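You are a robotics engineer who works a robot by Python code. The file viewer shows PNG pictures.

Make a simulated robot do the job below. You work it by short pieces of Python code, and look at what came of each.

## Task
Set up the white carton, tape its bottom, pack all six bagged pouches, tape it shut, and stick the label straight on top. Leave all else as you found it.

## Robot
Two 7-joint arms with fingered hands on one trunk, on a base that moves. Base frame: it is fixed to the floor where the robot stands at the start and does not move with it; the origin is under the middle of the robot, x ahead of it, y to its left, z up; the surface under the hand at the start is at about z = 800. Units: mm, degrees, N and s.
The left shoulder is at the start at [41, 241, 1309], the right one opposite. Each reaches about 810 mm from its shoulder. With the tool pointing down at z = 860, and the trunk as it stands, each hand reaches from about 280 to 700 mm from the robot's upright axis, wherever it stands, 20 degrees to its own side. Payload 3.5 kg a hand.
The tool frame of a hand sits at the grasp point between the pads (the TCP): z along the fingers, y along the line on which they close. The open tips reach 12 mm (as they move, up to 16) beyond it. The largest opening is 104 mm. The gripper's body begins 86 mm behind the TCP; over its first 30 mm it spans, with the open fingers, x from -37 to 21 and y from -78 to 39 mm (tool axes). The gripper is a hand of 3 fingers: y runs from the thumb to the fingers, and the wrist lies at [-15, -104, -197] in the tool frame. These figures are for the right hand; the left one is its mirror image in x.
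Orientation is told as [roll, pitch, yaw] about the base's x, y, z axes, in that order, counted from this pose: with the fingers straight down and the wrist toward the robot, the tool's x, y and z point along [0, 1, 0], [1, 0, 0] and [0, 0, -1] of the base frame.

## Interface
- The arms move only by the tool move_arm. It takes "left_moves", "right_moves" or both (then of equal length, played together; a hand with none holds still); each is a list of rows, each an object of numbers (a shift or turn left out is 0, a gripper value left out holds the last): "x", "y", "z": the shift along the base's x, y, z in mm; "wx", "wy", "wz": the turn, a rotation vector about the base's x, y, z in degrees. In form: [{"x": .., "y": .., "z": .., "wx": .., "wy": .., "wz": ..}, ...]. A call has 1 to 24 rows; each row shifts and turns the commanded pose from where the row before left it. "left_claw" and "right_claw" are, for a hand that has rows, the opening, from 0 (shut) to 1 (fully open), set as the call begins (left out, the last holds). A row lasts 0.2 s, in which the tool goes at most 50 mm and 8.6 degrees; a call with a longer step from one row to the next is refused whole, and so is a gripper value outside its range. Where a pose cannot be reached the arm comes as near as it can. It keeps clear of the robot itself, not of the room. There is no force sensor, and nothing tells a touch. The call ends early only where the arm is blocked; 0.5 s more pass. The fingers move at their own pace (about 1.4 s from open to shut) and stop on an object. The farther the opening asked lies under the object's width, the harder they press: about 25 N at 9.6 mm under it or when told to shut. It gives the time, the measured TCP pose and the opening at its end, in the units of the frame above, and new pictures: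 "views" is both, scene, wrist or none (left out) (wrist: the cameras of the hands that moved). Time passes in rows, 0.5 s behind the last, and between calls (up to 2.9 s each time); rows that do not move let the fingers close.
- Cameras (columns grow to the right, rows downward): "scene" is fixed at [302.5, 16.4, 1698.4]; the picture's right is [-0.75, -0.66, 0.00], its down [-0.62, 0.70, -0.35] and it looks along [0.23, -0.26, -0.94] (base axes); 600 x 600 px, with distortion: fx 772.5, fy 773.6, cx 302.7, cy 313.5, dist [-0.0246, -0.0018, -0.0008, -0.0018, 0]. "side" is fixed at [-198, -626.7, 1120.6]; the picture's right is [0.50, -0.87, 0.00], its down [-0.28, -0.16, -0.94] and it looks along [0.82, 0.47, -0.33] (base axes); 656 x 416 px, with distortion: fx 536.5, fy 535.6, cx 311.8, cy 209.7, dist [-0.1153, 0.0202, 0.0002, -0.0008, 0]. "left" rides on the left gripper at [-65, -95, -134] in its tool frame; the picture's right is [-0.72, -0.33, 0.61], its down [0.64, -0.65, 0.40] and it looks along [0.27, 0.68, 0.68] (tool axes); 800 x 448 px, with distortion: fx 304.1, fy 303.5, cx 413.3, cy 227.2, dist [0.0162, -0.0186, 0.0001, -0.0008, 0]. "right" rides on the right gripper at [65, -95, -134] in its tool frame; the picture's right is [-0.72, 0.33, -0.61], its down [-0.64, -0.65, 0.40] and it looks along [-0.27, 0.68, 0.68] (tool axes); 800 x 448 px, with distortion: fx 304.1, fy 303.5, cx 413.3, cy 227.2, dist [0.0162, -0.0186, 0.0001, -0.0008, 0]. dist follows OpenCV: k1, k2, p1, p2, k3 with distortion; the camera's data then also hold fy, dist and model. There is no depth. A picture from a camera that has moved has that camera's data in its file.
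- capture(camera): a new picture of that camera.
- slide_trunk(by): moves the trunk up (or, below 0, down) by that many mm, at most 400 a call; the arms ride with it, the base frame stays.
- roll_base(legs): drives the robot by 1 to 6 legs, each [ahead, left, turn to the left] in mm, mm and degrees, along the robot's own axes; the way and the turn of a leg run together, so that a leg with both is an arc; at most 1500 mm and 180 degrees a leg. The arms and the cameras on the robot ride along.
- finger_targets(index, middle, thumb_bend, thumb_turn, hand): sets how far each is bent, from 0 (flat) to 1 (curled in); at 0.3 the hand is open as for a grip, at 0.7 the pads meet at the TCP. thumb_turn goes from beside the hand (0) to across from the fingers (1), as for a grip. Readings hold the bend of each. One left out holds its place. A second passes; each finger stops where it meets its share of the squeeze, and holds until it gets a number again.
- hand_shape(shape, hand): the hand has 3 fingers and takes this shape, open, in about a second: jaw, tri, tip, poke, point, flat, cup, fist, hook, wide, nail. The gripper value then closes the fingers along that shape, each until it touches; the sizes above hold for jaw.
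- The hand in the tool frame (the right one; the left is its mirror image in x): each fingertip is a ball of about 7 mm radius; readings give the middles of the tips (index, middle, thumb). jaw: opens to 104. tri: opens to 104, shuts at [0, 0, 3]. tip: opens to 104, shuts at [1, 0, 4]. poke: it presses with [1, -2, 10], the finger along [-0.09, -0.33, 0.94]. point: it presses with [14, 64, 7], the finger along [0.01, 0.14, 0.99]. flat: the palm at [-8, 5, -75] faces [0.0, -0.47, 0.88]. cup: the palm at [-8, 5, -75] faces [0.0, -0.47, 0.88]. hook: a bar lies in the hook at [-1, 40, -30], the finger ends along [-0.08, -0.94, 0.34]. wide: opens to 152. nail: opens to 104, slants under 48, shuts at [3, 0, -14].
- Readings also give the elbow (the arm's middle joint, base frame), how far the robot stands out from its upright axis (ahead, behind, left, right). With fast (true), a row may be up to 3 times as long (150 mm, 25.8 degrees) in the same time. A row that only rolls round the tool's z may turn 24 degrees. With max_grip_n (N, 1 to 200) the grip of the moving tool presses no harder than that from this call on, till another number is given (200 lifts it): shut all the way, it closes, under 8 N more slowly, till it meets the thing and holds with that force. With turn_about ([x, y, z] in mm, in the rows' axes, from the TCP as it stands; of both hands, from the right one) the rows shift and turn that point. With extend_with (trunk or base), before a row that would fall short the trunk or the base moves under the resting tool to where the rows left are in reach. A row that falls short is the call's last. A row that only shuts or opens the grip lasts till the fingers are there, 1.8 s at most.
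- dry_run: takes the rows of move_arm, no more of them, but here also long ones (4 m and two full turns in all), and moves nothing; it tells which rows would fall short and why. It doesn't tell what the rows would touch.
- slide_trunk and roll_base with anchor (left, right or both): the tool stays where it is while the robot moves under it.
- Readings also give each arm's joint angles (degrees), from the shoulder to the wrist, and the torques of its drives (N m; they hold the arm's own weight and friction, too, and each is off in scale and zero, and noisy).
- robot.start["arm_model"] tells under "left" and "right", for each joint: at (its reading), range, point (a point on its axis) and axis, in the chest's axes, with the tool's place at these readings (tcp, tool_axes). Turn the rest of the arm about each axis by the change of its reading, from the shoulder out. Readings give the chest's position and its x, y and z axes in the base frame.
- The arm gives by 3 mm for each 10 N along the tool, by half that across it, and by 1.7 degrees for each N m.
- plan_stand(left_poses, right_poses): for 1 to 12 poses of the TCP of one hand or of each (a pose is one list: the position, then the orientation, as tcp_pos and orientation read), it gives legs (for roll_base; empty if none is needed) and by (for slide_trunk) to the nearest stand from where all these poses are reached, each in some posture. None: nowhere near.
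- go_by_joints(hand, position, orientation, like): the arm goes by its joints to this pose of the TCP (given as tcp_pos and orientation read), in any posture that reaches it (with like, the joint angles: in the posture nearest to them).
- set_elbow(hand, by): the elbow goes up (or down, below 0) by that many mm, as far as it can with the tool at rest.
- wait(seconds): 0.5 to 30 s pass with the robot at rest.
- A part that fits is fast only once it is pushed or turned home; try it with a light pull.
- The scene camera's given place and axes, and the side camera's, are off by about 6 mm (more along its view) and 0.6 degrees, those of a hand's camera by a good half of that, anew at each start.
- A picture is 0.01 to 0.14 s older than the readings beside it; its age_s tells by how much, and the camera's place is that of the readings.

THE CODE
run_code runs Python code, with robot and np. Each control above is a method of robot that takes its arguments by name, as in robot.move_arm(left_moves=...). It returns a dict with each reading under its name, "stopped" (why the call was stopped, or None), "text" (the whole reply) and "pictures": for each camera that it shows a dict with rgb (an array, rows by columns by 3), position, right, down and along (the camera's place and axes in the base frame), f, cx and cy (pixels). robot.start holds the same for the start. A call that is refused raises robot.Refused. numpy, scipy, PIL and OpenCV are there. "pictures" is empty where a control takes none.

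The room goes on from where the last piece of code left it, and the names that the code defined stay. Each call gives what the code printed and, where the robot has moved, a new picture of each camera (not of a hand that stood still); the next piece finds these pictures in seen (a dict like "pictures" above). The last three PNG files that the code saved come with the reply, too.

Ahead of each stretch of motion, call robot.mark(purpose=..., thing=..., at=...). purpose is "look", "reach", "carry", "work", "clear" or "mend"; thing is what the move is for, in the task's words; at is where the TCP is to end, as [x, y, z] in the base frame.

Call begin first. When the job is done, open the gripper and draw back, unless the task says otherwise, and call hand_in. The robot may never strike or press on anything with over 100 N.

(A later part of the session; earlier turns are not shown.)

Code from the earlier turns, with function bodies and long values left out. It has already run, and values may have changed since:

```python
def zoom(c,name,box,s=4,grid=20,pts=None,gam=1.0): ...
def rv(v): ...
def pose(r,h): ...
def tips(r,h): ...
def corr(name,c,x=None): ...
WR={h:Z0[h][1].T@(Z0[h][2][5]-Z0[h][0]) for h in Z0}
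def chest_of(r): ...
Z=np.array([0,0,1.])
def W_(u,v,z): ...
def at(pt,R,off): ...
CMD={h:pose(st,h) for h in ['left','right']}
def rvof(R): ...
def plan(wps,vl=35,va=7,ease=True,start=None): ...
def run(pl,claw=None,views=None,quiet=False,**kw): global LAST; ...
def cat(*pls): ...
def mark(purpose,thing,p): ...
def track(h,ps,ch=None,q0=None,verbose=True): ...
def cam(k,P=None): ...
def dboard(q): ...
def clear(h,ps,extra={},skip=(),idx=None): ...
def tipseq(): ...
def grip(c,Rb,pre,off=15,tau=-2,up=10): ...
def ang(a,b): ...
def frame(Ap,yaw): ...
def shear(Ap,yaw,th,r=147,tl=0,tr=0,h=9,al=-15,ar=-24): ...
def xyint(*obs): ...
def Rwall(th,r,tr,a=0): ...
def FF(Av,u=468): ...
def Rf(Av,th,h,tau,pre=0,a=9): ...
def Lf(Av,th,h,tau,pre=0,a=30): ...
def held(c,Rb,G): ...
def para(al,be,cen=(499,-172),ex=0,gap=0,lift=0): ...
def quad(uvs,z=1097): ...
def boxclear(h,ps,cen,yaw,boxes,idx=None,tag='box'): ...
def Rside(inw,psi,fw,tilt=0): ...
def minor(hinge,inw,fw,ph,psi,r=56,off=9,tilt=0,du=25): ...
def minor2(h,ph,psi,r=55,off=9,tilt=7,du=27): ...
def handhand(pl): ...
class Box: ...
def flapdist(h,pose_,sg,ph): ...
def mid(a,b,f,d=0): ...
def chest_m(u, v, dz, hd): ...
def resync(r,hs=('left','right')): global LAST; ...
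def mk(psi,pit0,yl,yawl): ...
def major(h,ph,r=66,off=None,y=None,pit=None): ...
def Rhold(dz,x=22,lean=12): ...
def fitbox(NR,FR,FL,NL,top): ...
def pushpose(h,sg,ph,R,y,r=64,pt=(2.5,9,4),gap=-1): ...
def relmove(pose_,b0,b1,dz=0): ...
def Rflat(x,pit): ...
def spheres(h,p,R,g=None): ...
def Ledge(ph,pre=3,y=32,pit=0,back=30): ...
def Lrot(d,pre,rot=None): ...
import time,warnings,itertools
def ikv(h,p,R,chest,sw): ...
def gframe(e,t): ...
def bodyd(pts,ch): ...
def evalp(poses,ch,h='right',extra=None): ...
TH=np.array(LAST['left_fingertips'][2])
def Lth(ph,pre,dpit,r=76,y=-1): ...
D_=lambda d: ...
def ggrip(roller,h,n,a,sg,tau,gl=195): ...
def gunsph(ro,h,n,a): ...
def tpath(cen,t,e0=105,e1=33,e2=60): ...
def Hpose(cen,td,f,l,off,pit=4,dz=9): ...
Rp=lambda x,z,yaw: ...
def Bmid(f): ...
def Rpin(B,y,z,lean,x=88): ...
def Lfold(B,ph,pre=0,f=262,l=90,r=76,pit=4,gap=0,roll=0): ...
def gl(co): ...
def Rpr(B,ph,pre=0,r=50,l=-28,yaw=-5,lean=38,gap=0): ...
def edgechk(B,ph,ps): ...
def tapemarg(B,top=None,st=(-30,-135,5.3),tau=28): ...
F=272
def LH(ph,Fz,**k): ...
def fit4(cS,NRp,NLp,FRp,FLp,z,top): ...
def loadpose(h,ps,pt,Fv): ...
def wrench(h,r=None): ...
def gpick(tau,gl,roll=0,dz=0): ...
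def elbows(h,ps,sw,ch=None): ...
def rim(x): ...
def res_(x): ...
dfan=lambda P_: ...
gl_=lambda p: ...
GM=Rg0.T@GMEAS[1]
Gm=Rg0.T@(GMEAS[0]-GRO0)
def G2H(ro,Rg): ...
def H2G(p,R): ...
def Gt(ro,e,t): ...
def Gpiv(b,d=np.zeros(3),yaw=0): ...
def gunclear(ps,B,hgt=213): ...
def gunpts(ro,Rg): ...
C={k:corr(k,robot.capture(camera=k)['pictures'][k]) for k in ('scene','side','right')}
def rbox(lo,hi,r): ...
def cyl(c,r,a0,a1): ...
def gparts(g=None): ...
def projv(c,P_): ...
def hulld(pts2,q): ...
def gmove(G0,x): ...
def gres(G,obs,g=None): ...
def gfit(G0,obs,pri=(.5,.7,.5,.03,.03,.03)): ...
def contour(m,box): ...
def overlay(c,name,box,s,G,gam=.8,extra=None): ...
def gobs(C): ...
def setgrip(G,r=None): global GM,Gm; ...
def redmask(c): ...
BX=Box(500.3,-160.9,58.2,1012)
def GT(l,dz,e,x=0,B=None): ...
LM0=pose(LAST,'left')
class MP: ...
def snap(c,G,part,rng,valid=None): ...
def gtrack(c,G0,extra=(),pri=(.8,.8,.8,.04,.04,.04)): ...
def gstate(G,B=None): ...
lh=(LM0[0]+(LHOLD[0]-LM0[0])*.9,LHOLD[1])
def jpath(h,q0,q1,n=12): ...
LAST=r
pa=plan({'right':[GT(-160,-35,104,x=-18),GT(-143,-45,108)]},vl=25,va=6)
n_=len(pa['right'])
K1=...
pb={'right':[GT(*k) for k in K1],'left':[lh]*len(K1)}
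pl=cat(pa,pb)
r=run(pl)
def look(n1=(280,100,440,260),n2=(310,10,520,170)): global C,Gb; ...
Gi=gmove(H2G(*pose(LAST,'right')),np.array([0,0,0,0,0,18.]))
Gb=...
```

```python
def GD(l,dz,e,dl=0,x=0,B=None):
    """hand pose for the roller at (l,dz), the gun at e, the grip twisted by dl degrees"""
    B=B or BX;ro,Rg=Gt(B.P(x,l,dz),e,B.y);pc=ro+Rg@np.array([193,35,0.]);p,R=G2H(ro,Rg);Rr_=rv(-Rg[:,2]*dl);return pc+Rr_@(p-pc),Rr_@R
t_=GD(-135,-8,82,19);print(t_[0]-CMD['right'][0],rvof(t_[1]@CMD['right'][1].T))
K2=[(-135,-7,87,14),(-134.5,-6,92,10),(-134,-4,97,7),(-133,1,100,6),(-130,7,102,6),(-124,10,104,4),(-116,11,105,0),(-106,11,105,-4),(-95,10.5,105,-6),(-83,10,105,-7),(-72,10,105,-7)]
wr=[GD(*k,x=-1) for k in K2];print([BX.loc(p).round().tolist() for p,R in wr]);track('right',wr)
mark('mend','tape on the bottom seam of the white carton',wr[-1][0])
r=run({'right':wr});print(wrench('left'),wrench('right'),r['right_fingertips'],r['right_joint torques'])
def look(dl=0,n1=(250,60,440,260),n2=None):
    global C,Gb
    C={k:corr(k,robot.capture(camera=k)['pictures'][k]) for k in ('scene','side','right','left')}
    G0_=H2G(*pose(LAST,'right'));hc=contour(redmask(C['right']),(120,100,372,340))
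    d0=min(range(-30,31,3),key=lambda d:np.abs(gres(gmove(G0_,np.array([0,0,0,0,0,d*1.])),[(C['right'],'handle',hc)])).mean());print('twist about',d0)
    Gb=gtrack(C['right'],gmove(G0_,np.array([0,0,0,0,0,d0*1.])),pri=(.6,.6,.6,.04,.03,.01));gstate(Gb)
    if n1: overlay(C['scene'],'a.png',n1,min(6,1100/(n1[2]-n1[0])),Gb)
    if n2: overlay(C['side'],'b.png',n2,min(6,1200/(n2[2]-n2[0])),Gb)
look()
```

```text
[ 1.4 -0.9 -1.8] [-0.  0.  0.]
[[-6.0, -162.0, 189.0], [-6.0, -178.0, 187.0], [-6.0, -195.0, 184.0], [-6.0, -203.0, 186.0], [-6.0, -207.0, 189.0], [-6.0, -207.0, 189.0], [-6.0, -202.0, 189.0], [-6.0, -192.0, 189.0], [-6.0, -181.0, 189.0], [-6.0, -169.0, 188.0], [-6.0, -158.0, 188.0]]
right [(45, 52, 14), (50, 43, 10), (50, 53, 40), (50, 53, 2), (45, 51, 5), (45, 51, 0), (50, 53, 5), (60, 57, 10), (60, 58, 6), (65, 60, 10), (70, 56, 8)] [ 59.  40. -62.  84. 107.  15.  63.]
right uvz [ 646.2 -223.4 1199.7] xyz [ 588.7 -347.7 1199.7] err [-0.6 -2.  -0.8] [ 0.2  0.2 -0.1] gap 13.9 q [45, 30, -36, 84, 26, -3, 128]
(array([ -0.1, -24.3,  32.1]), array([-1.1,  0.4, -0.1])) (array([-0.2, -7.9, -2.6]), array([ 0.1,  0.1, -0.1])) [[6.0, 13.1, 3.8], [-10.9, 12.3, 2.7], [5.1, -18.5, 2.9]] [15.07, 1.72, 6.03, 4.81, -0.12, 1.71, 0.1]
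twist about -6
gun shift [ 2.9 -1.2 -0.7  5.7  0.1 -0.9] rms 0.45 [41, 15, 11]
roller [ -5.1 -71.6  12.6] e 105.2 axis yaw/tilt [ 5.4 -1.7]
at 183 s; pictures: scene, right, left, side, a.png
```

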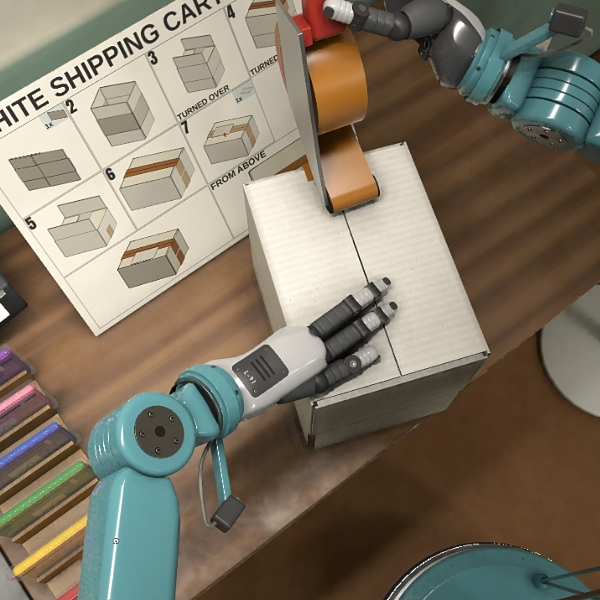

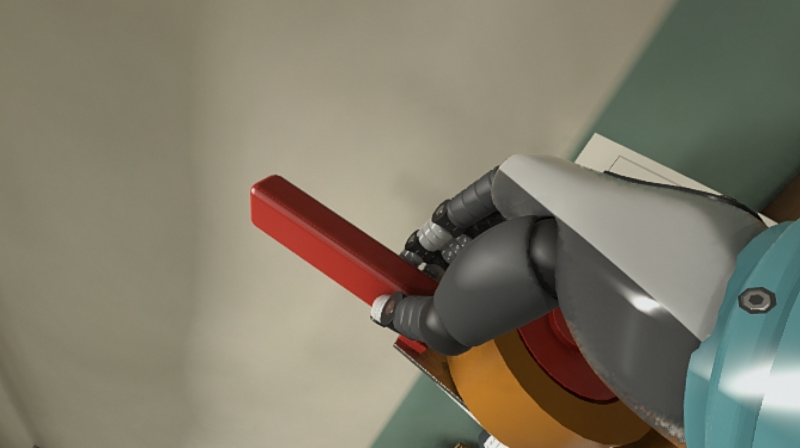

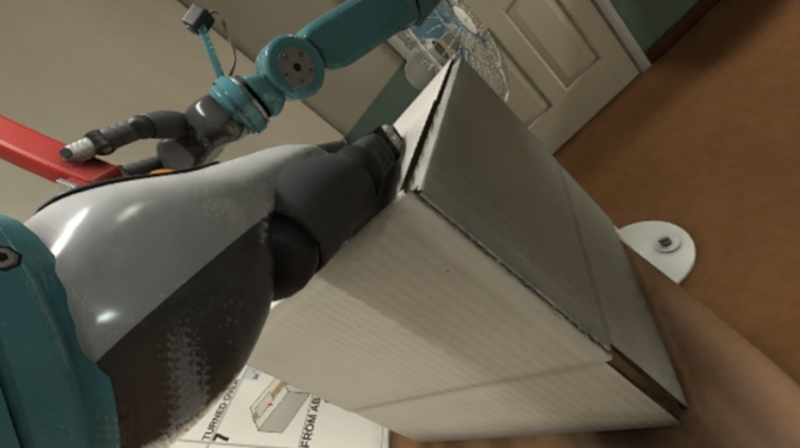

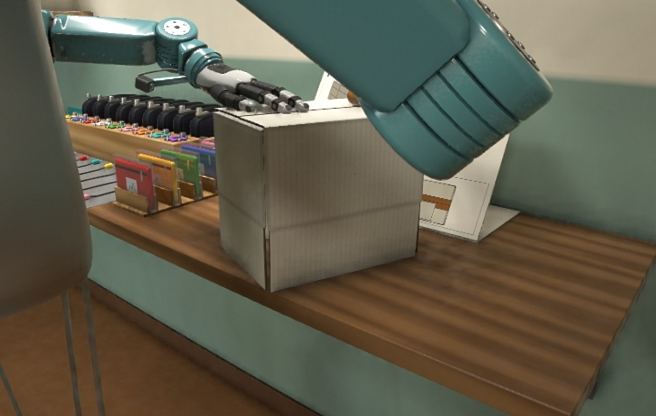

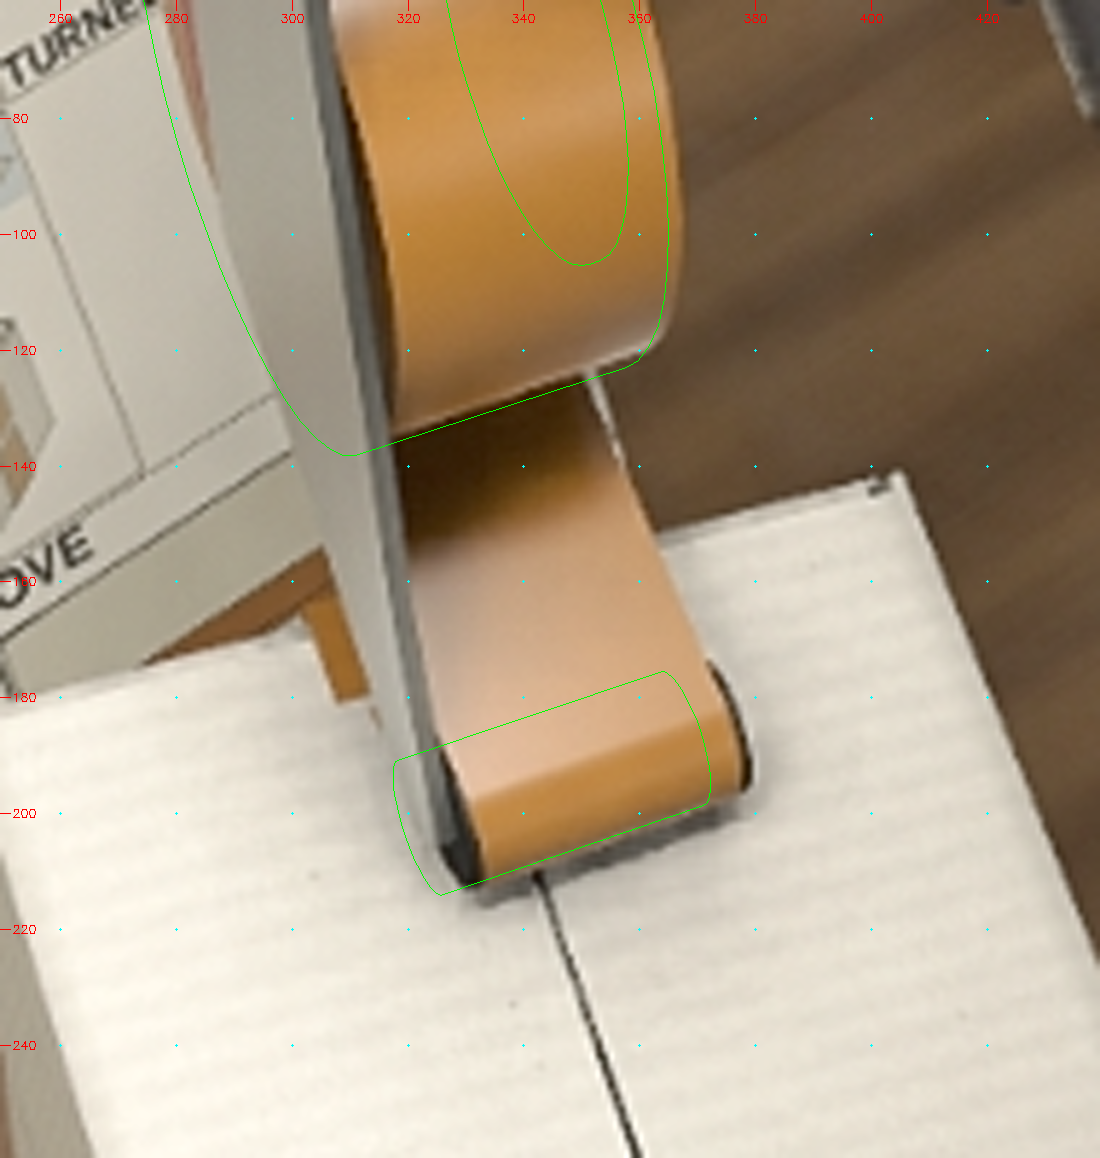

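```python
P29=C
zoom(C['scene'],'a.png',(290,140,400,230),10,10,[BX.P(x,l,0) for x in (-24,0,24) for l in (-122,-100,-80,-60,-40)],.9)
Gb=gtrack(C['right'],Gb,extra=[(C['scene'],'roller',[(379.5,192),(378,184),(374,175),(378.5,196),(355,204),(332,212.5),(326,206)]),(C['scene'],'roll',[(320,133.5),(340,127),(360,120),(367.5,100),(365,75)])],pri=(.5,.5,.5,.02,.02,.01));gstate(Gb)
print([(Gb[1].T@(t-Gb[0])).round(1) for t in tips(LAST,'right')])
overlay(C['scene'],'b.png',(250,0,440,230),5,Gb);overlay(C['right'],'c.png',(180,160,700,448),2.4,Gb)
```

```text
gun shift [ 2.1  0.4 -0.2 -0.1 -1.9 -1. ] rms 0.55 [41, 15, 11, 7, 5]
roller [-11.4 -70.1  16. ] e 106.0 axis yaw/tilt [5.8 0.1]
[array([198.2,  49.2,   5.3]), array([182.1,  51. ,   0.4]), array([192.6,  18.1,   3.9])]
at 183 s; pictures: a.png, b.png, c.png
```

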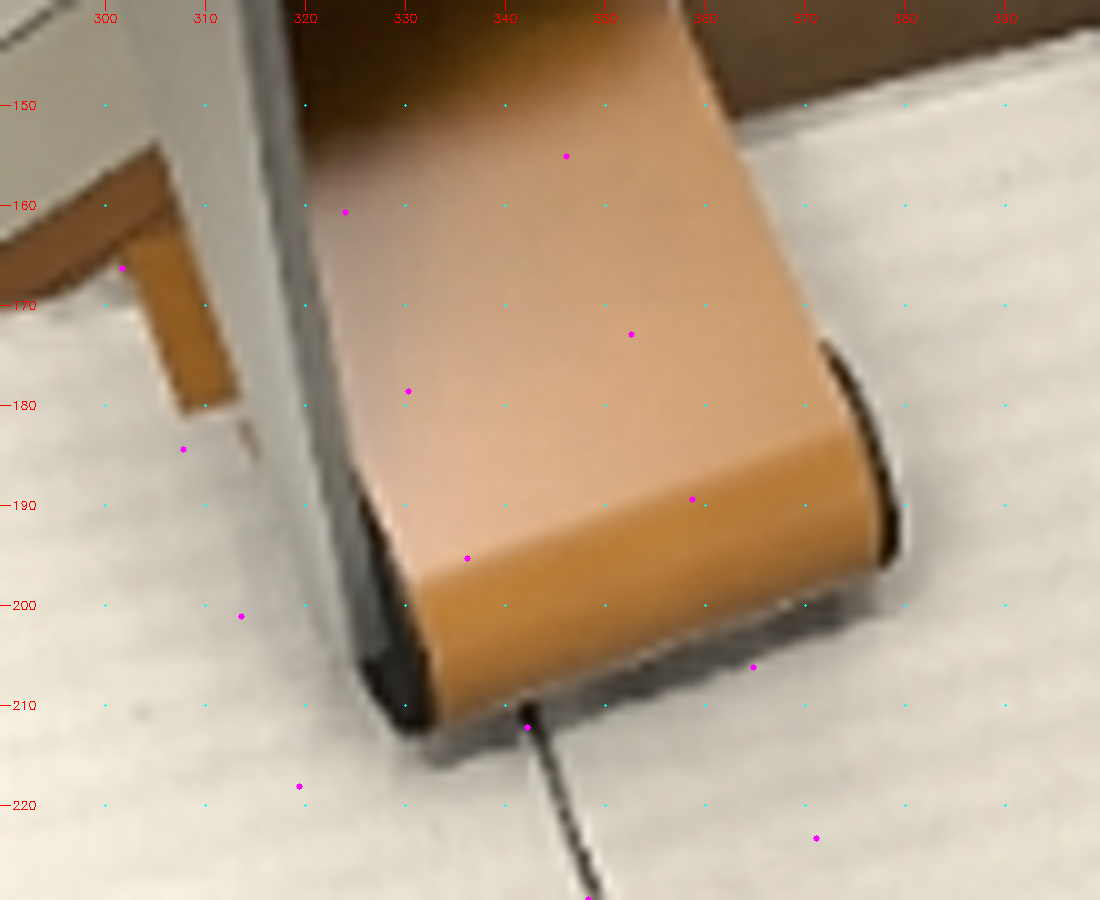

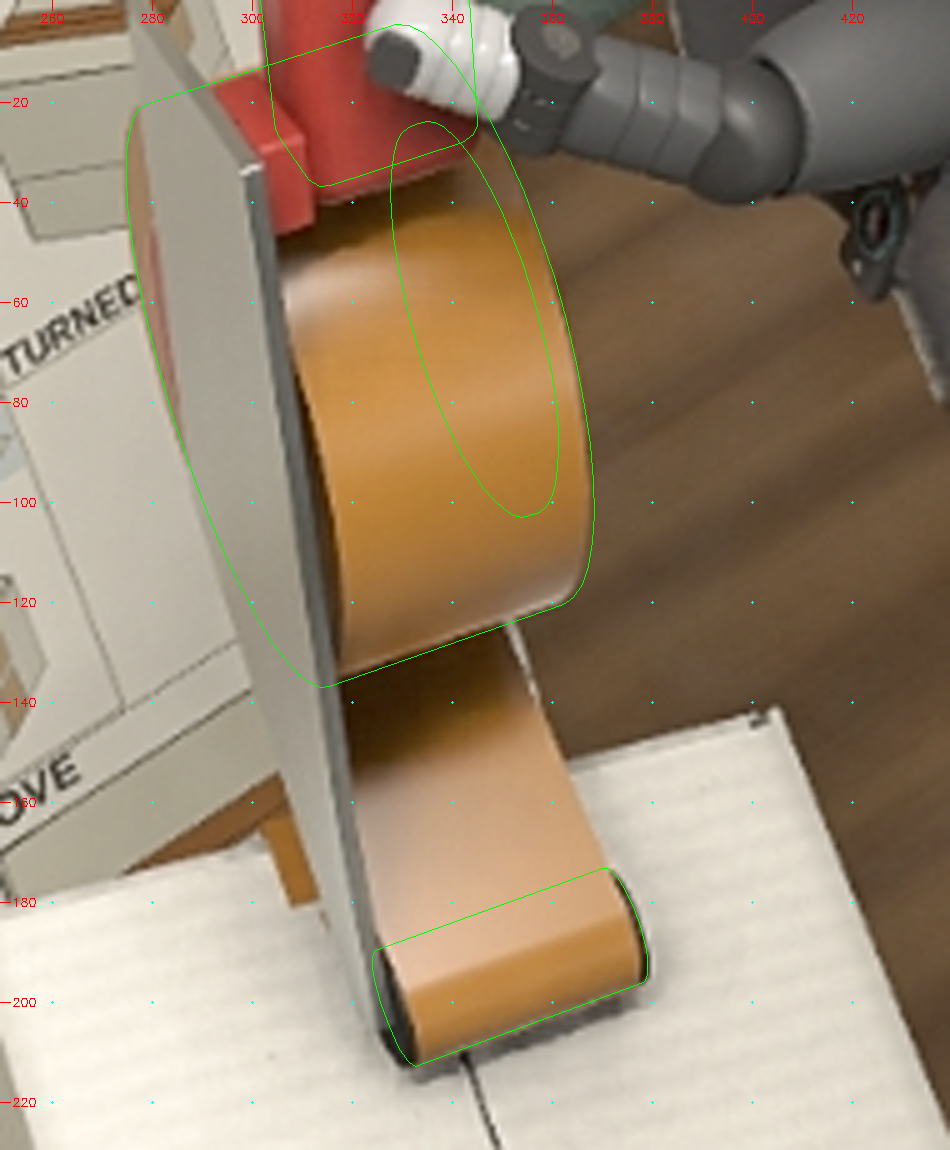

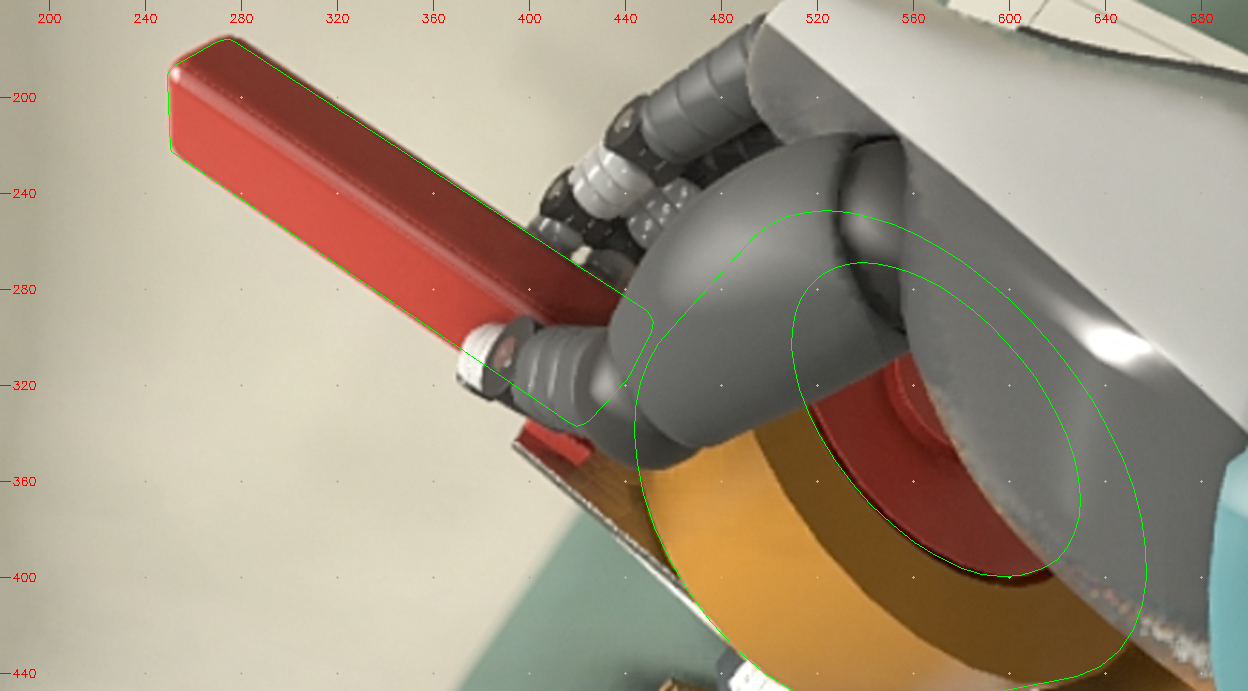

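```python
GM0,Gm0=GM.copy(),Gm.copy()
def setgripC(G):
    global GM,Gm
    p,R=CMD['right'];GM=G[1].T@R;Gm=G[1].T@(p-G[0])
def GY(l,x,psi,e,dz,dl=0,B=None):
    B=B or BX;ro,Rg=Gt(B.P(x,l,dz),e,rv(Z*psi)@B.y);pc=ro+Rg@np.array([193,35,0.]);p,R=G2H(ro,Rg);Rr_=rv(-Rg[:,2]*dl);return pc+Rr_@(p-pc),Rr_@R
setgripC(Gb)
K3=[(-67,-11.7,2,106,16),(-62,-12,-2,106,15.5),(-54,-11.7,-6,106,15),(-44,-10.8,-7.5,106,15),(-32,-9.4,-7,106,15),(-20,-8.2,-6,106,15)]
wr=[GY(*k) for k in K3];print([BX.loc(p).round().tolist() for p,R in [CMD['right']]+wr]);track('right',wr)
mark('work','tape on the bottom seam of the white carton',wr[-1][0])
r=run({'right':wr});print(wrench('left'),wrench('right'),r['right_fingertips'])
look(n1=(270,100,450,300))
```

```text
[[-6.0, -158.0, 188.0], [-13.0, -155.0, 189.0], [-19.0, -149.0, 188.0], [-25.0, -141.0, 188.0], [-26.0, -130.0, 188.0], [-24.0, -118.0, 188.0], [-21.0, -107.0, 188.0]]
right [(40, 36, 14), (35, 30, 11), (30, 28, 7), (25, 35, 6), (25, 34, 2), (25, 35, 1)] [ 27.  18. -20. 105.  -6. -20. 137.]
right uvz [ 591.3 -218.8 1201.3] xyz [ 535.8 -332.3 1201.3] err [-1.9 -0.6  1.7] [0.1 0.  0.2] gap 13.8 q [25, 13, -15, 105, 4, -21, 122]
(array([  1.9, -22.2,  31. ]), array([-1.1,  0.4, -0.1])) (array([-10.2,  -1.6,  12.3]), array([0.1, 0. , 0.1])) [[7.6, 13.3, 3.9], [-12.3, 12.1, 3.5], [4.2, -18.1, 2.5]]
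twist about 0
gun shift [-1.8  0.9 -0.6 -1.7  1.   0.5] rms 0.33 [41, 11, 10]
roller [ -4.9 -21.   14. ] e 105.4 axis yaw/tilt [-7.8 -0.6]
at 185 s; pictures: scene, right, left, side, a.png
```

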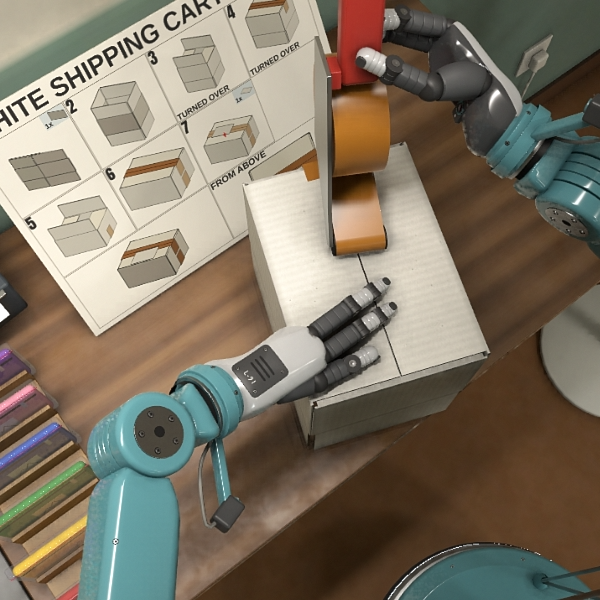

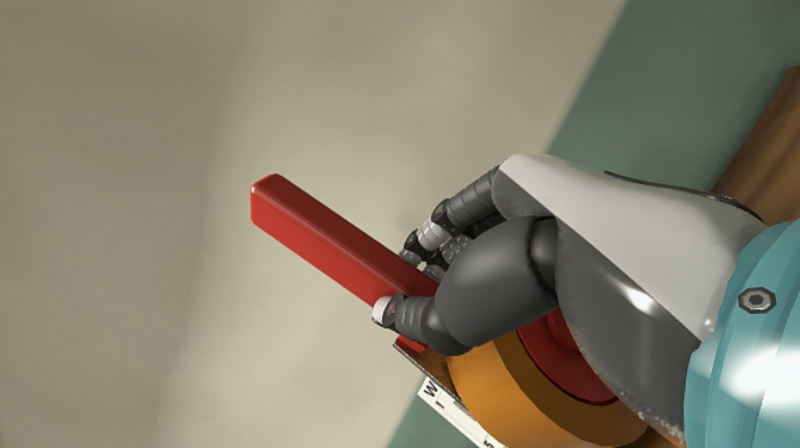

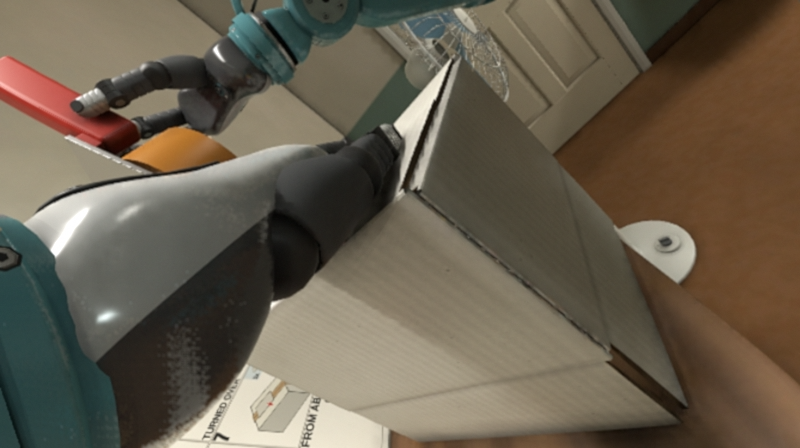

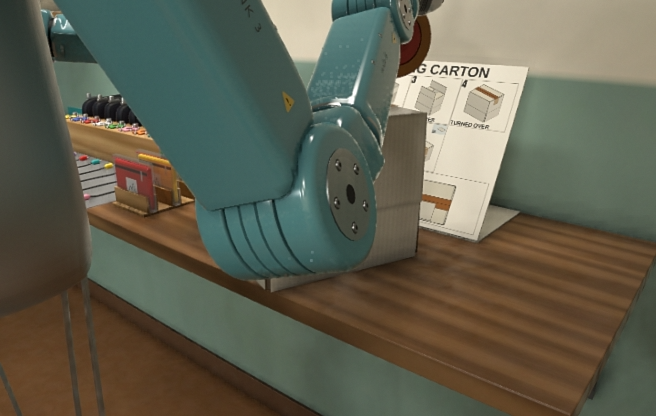

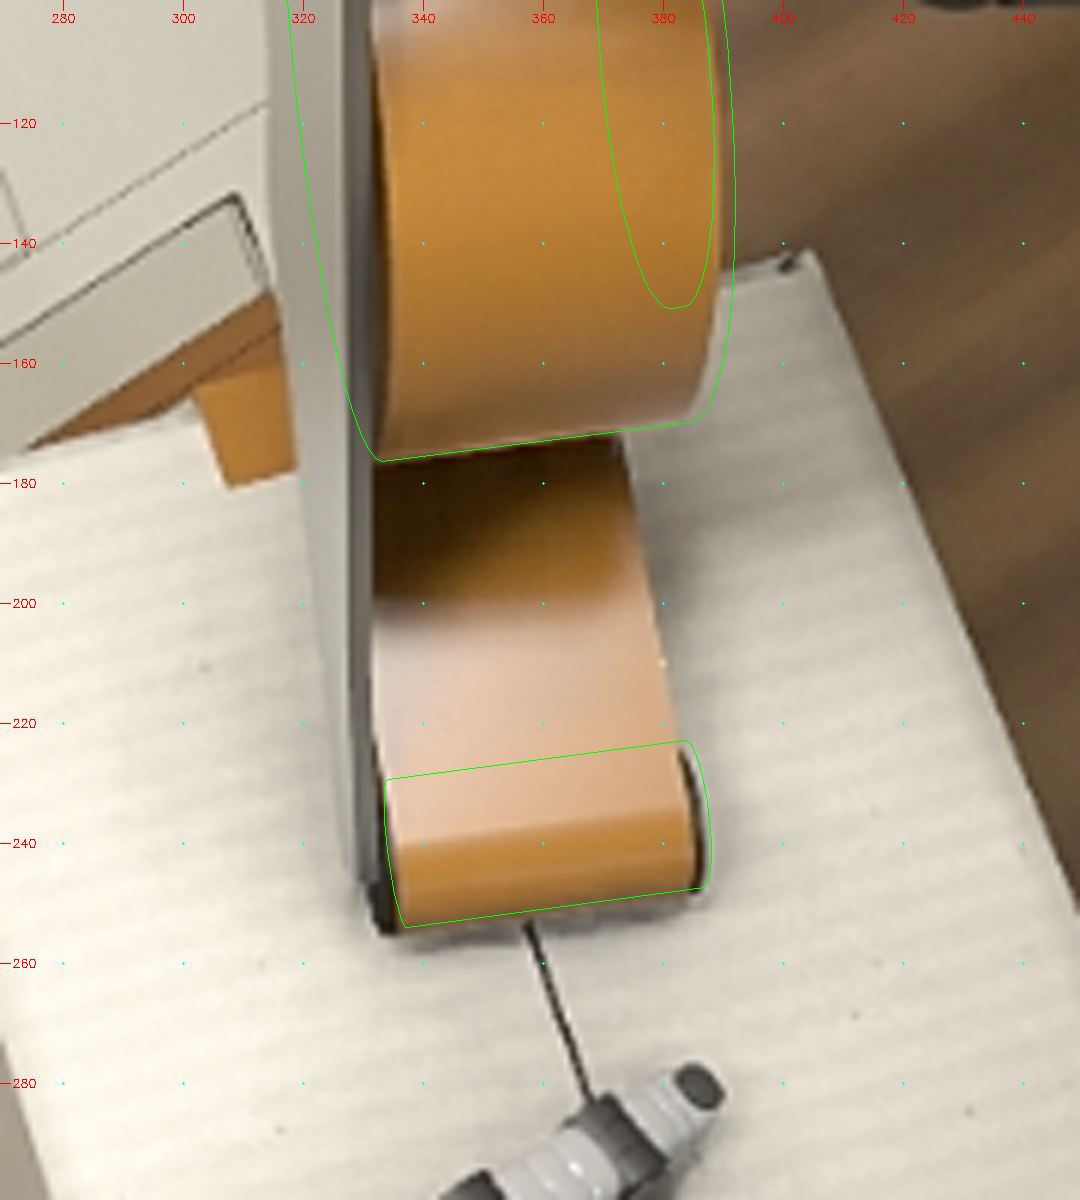

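```python
P30=C
ex_=[BX.P(xc+s*24,l,3) for l,xc in [(-122,-2),(-110,-2),(-100,-6),(-90,-8),(-80,-10),(-70,-11.4),(-60,-11),(-50,-9.5),(-40,-7),(-30,-5)] for s in (-1,1)]
zoom(C['scene'],'a.png',(290,140,410,270),9,10,ex_,1.3)
zoom(C['side'],'b.png',(370,20,450,140),9,10,ex_,.8)
zoom(C['right'],'c.png',(400,330,800,448),3,20,None,.7)
```

```text
at 185 s; pictures: a.png, b.png, c.png
```

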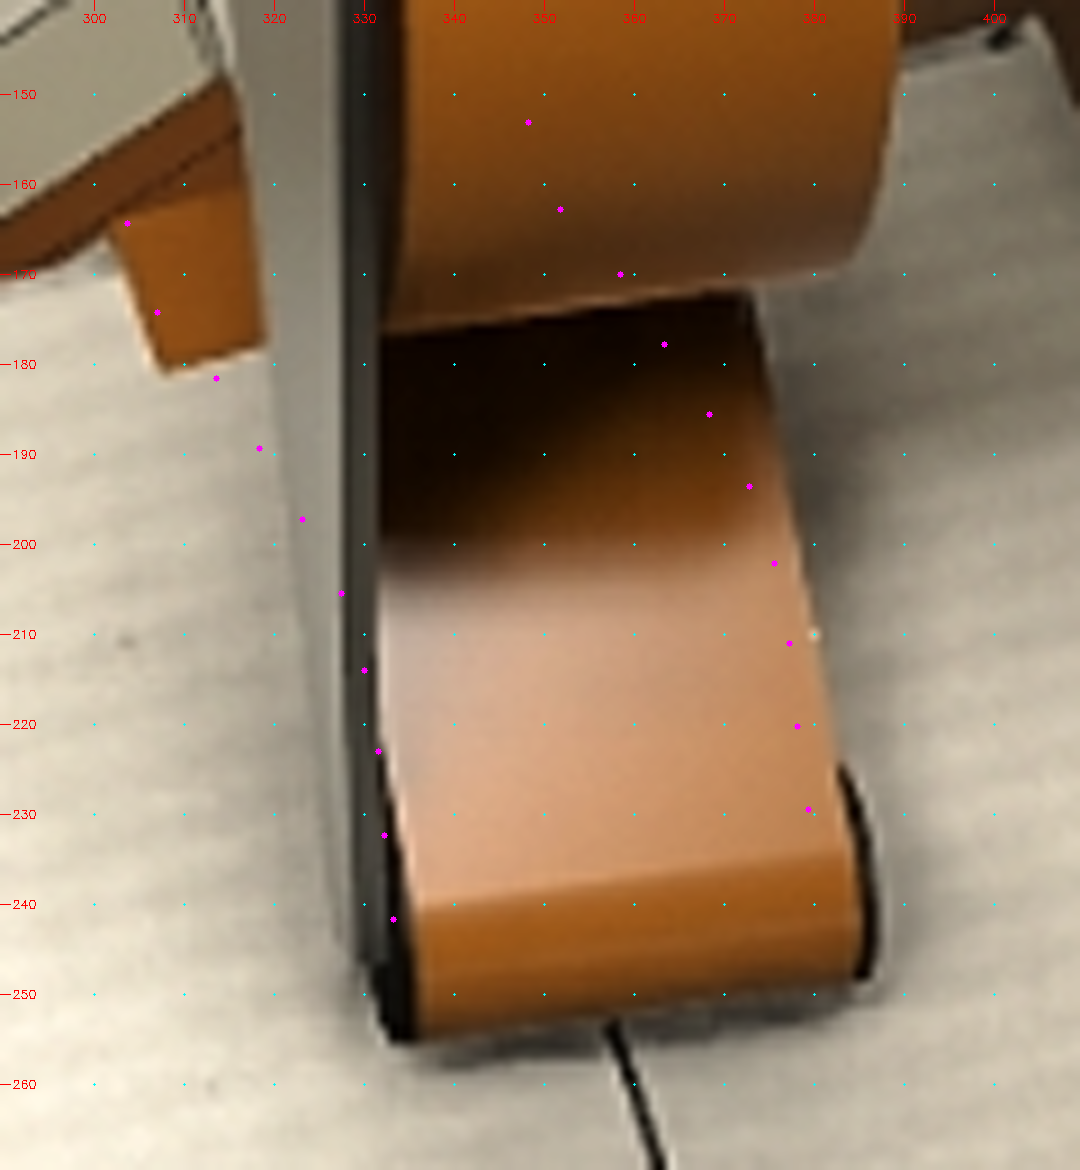

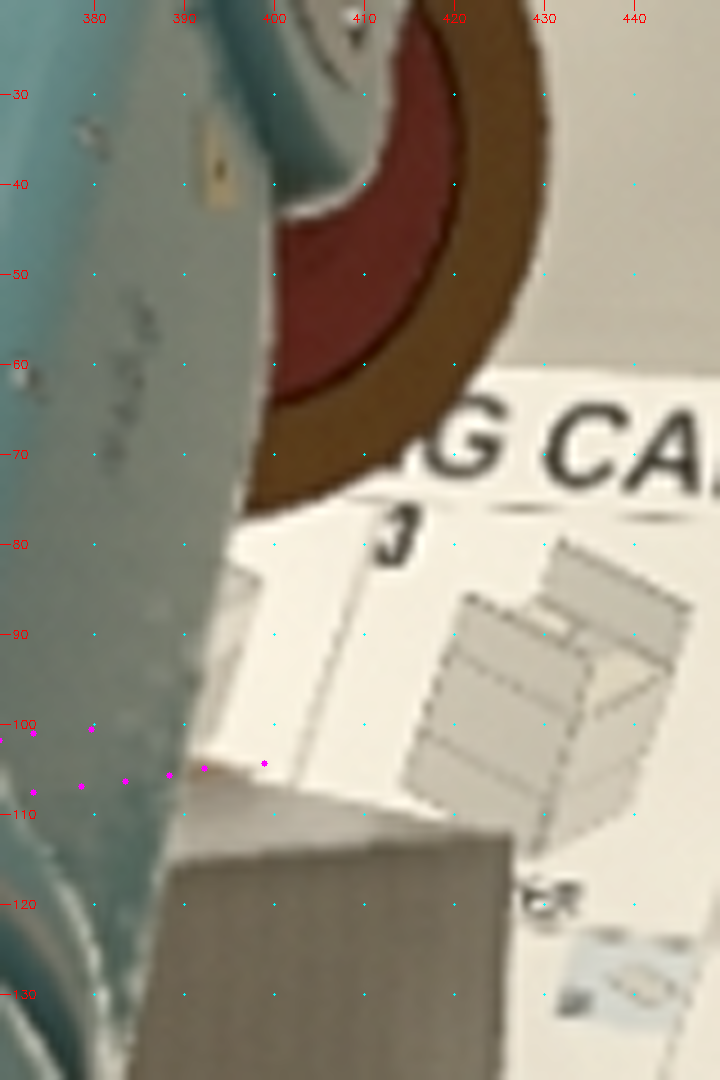

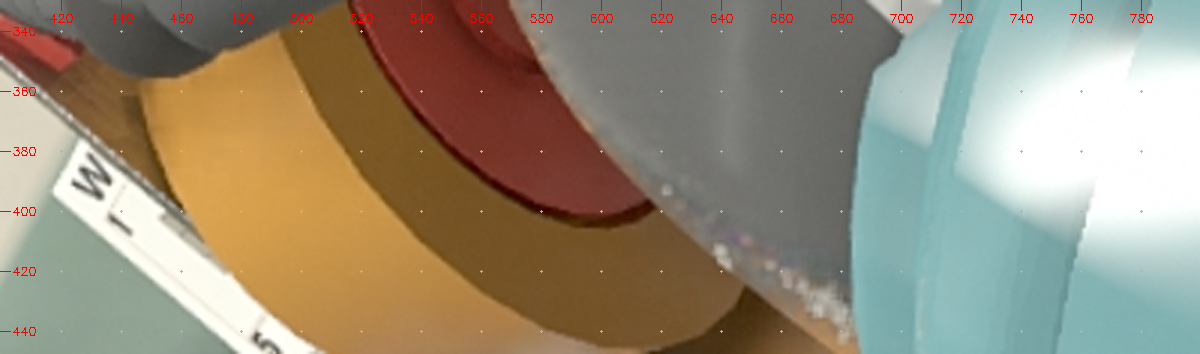

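```python
Gb=gtrack(C['right'],Gb,extra=[(C['scene'],'roller',[(387,240),(385,230),(386,248.5),(360,252),(335,255.5),(330.5,248)]),(C['scene'],'roll',[(335,176.5),(360,172.5),(384,168),(389,145),(389.5,120)])],pri=(.5,.5,.5,.02,.02,.01));gstate(Gb)
GM1,Gm1=GM.copy(),Gm.copy();GM,Gm=GM0,Gm0
CAMT=np.array([65,-95,-134.]);ch=chest_of(LAST)
for k in [(100,8,68),(118,9,55),(131,-5,38),(131,-60,33),(135,-62,55),(145,-62,72)]:
    p,R=GT(*k);print(k,((p+R@CAMT-ch[0])@ch[1]).round(),bodyd(p+R@CAMT,ch).round(),((p+R@WR['right']-ch[0])@ch[1]).round())
KE=[(-21,12,100),(60,12,100),(125,8,95),(134,-8,80),(134,-12,55),(134,-15,38),(134,-60,33),(135,-62,55),(145,-62,72)]
ps=[GT(*k) for k in KE];ex=[np.array([H2G(*p)[0]+H2G(*p)[1]@np.array([293,35,0.]),p[0]+p[1]@CAMT]) for p in ps]
H2=Lfold(BX,90,f=F,l=70,r=8,pit=10,roll=3)
for du,dv in itertools.product((-60,-90,-120),(-50,0,50)):
    c2=(ch[0]+W_(du,dv,0),ch[1]);print(du,dv,evalp(ps,c2,extra=ex),[round(float(bodyd(e_,c2).min())) for e_ in ex[4:]],evalp([CMD['left'],H2],c2,'left')[1])
GM,Gm=GM1,Gm1
```

```text
gun shift [-0.6  0.4 -0.8  0.7  0.5  0.2] rms 0.53 [41, 11, 10, 6, 5]
roller [ -3.1 -22.1  13.1] e 105.1 axis yaw/tilt [-7.2 -1.2]
(100, 8, 68) [ 235. -117.  -67.] [121.] [ 254. -159. -159.]
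(118, 9, 55) [ 188.  -93. -103.] [69.] [ 225. -145. -184.]
(131, -5, 38) [ 151.  -73. -174.] [27.] [ 206. -134. -235.]
(131, -60, 33) [ 150.  -70. -247.] [25.] [ 209. -133. -301.]
(135, -62, 55) [ 178.  -86. -175.] [58.] [ 215. -137. -256.]
(145, -62, 72) [ 210. -103. -131.] [93.] [ 223. -143. -224.]
-60 -50 (np.float64(24.185643901366348), array([39., 34., 28., 26., 28., 33., 34., 36., 32.])) [107, 79, 77, 110, 144] None
-60 0 (np.float64(21.337662016487684), array([48., 38., 24., 21., 23., 28., 37., 32., 28.])) [114, 84, 81, 116, 152] None
-60 50 (np.float64(18.37632650879857), array([54., 36., 21., 18., 20., 25., 36., 28., 24.])) [127, 97, 94, 130, 166] None
-90 -50 (np.float64(26.014158282500407), array([44., 39., 34., 32., 33., 38., 48., 41., 38.])) [137, 109, 107, 140, 174] None
-90 0 (np.float64(27.20411686473369), array([52., 42., 30., 27., 28., 33., 44., 36., 33.])) [143, 113, 111, 146, 181] None
-90 50 (np.float64(24.351286700024616), array([63., 44., 28., 24., 25., 30., 40., 33., 30.])) [156, 125, 122, 158, 194] None
-120 -50 (np.float64(27.788483505055297), array([41., 43., 40., 38., 39., 43., 47., 47., 43.])) [167, 139, 137, 170, 204] None
-120 0 (np.float64(31.699271659487636), array([46., 44., 37., 34., 34., 38., 49., 42., 39.])) [173, 143, 140, 175, 210] None
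-120 50 (np.float64(30.59295387625997), array([47., 53., 35., 31., 31., 35., 46., 39., 36.])) [184, 154, 151, 187, 223] None
at 185 s; pictures: none, as the robot has not moved
```

```python
setgripC(Gb)
wr=[GY(-15,-2.3,-4,105,12.5),GY(-7,-1.8,-1,105,12),GY(-1,-1.7,0,105,11.5)]
LMa=np.array([10.8,105.8,-19.]);LIa=np.array([-11.5,96,-26.])
def LF2(B,x,l,dz,f,pit=18,roll=-2): return at(B.P(x,l,dz),rv(D_(f)*roll)@Rflat(D_(f),pit),LMa)
f2=293
H2a=LF2(BX,55,55,8,f2,16,-8);print([BX.loc(H2a[0]+H2a[1]@np.array(t)).round() for t in (LIa,LMa,TH)])
H2=loadpose('left',H2a,H2a[0]+H2a[1]@(LMa+LIa)/2,Z*20)
pm,Rm=pose(LAST,'left')
wl=[(pm+Z*3,Rm),(pm+Z*14+BX.x*14,Rm),mid((pm,Rm),H2a,.7,Z*16),(H2a[0]+Z*7,H2a[1]),H2a,H2]
pb=plan({'left':wl},vl=25,va=8,ease=False)
for p,R in pb['left']: print([BX.loc(p+R@np.array(t)).round().tolist() for t in (LIa,LMa,TH)])
c2,r2=spheres('left',*H2a);print('min x',(BX.loc(c2)[:,0]-r2).min())
c2=(ch[0]+W_(-70,0,0),ch[1]);print(evalp([H2],c2,'left'));track('left',pb['left'])
```

```text
[array([48., 78., 16.]), array([55., 55.,  8.]), array([ 62., 125.,  33.])]
[[-1.0, 53.0, 17.0], [-4.0, 28.0, 16.0], [29.0, 95.0, 19.0]]
[[12.0, 54.0, 25.0], [11.0, 29.0, 23.0], [39.0, 98.0, 30.0]]
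[[19.0, 61.0, 30.0], [21.0, 36.0, 27.0], [43.0, 107.0, 39.0]]
[[29.0, 70.0, 30.0], [33.0, 45.0, 25.0], [48.0, 116.0, 43.0]]
[[47.0, 79.0, 25.0], [53.0, 56.0, 17.0], [61.0, 126.0, 41.0]]
[[46.0, 76.0, 5.0], [53.0, 53.0, -3.0], [59.0, 123.0, 25.0]]
min x 41.17597858143202
(np.float64(56.108876976539364), array([56.]))
left [(70, 46, 2), (70, 50, 8), (75, 52, 12), (80, 50, 11), (85, 45, 9), (85, 46, 5)] [ 72.  45. -83.  98. 101. -43. -29.]
at 185 s; pictures: none, as the robot has not moved
```

```python
H2a=LF2(BX,55,55,7,f2,16,9);print([BX.loc(H2a[0]+H2a[1]@np.array(t)).round() for t in (LIa,LMa,TH)])
H2=loadpose('left',H2a,H2a[0]+H2a[1]@(LMa+LIa)/2,Z*20)
wl=plan({'left':[(pm+Z*3,Rm),(pm+Z*12+BX.x*14,Rm),mid((pm,Rm),H2a,.7,Z*13),(H2a[0]+Z*6,H2a[1])]},vl=25,va=8,ease=False)['left']+[H2a,H2]
pl={'right':wr+[wr[-1]]*len(wl),'left':[CMD['left']]*len(wr)+wl}
mark('work','tape on the bottom seam of the white carton',wr[-1][0])
r=run(pl);print(wrench('left'),wrench('right'),r['right_fingertips'],[BX.loc(t).round(1) for t in tips(r,'left')])
look(n1=(270,120,450,320));zoom(C['left'],'b.png',(150,0,650,250),2.5,0,None,.8)
```

```text
[array([47., 79.,  8.]), array([55., 55.,  7.]), array([ 58., 129.,  17.])]
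right uvz [ 578.2 -195.1 1197.6] xyz [ 527.7 -306.5 1197.6] err [-0.8  0.9 -1.1] [0.2 0.2 0.2] gap 13.2 q [28, 20, -21, 105, 12, -19, 123]
left uvz [426.3  -4.2 975.3] xyz [416.9 -89.1 975.3] err [ 0.  -3.6  3.9] [-1.5 -0.5 -0.3] gap 0.1 q [72, 47, -87, 107, 77, -34, -19]
(array([  2.1, -25.5,  15.4]), array([-0.9, -0.3, -0.2])) (array([-5.2,  6.3, -7.5]), array([0.1, 0.1, 0.1])) [[6.6, 13.6, 3.8], [-11.7, 10.9, 3.0], [2.1, -18.2, 2.3]] [array([40.4, 75.5,  6.7]), array([46.9, 51. ,  7.8]), array([ 53.9, 127. ,  13. ])]
twist about 0
gun shift [-0.4 -0.9 -3.1 -0.9  1.8 -1.2] rms 0.39 [41, 7, 6]
roller [ 8.5  5.5 12.5] e 106.4 axis yaw/tilt [-1.2 -1.6]
at 187 s; pictures: scene, right, left, side, a.png, b.png
```

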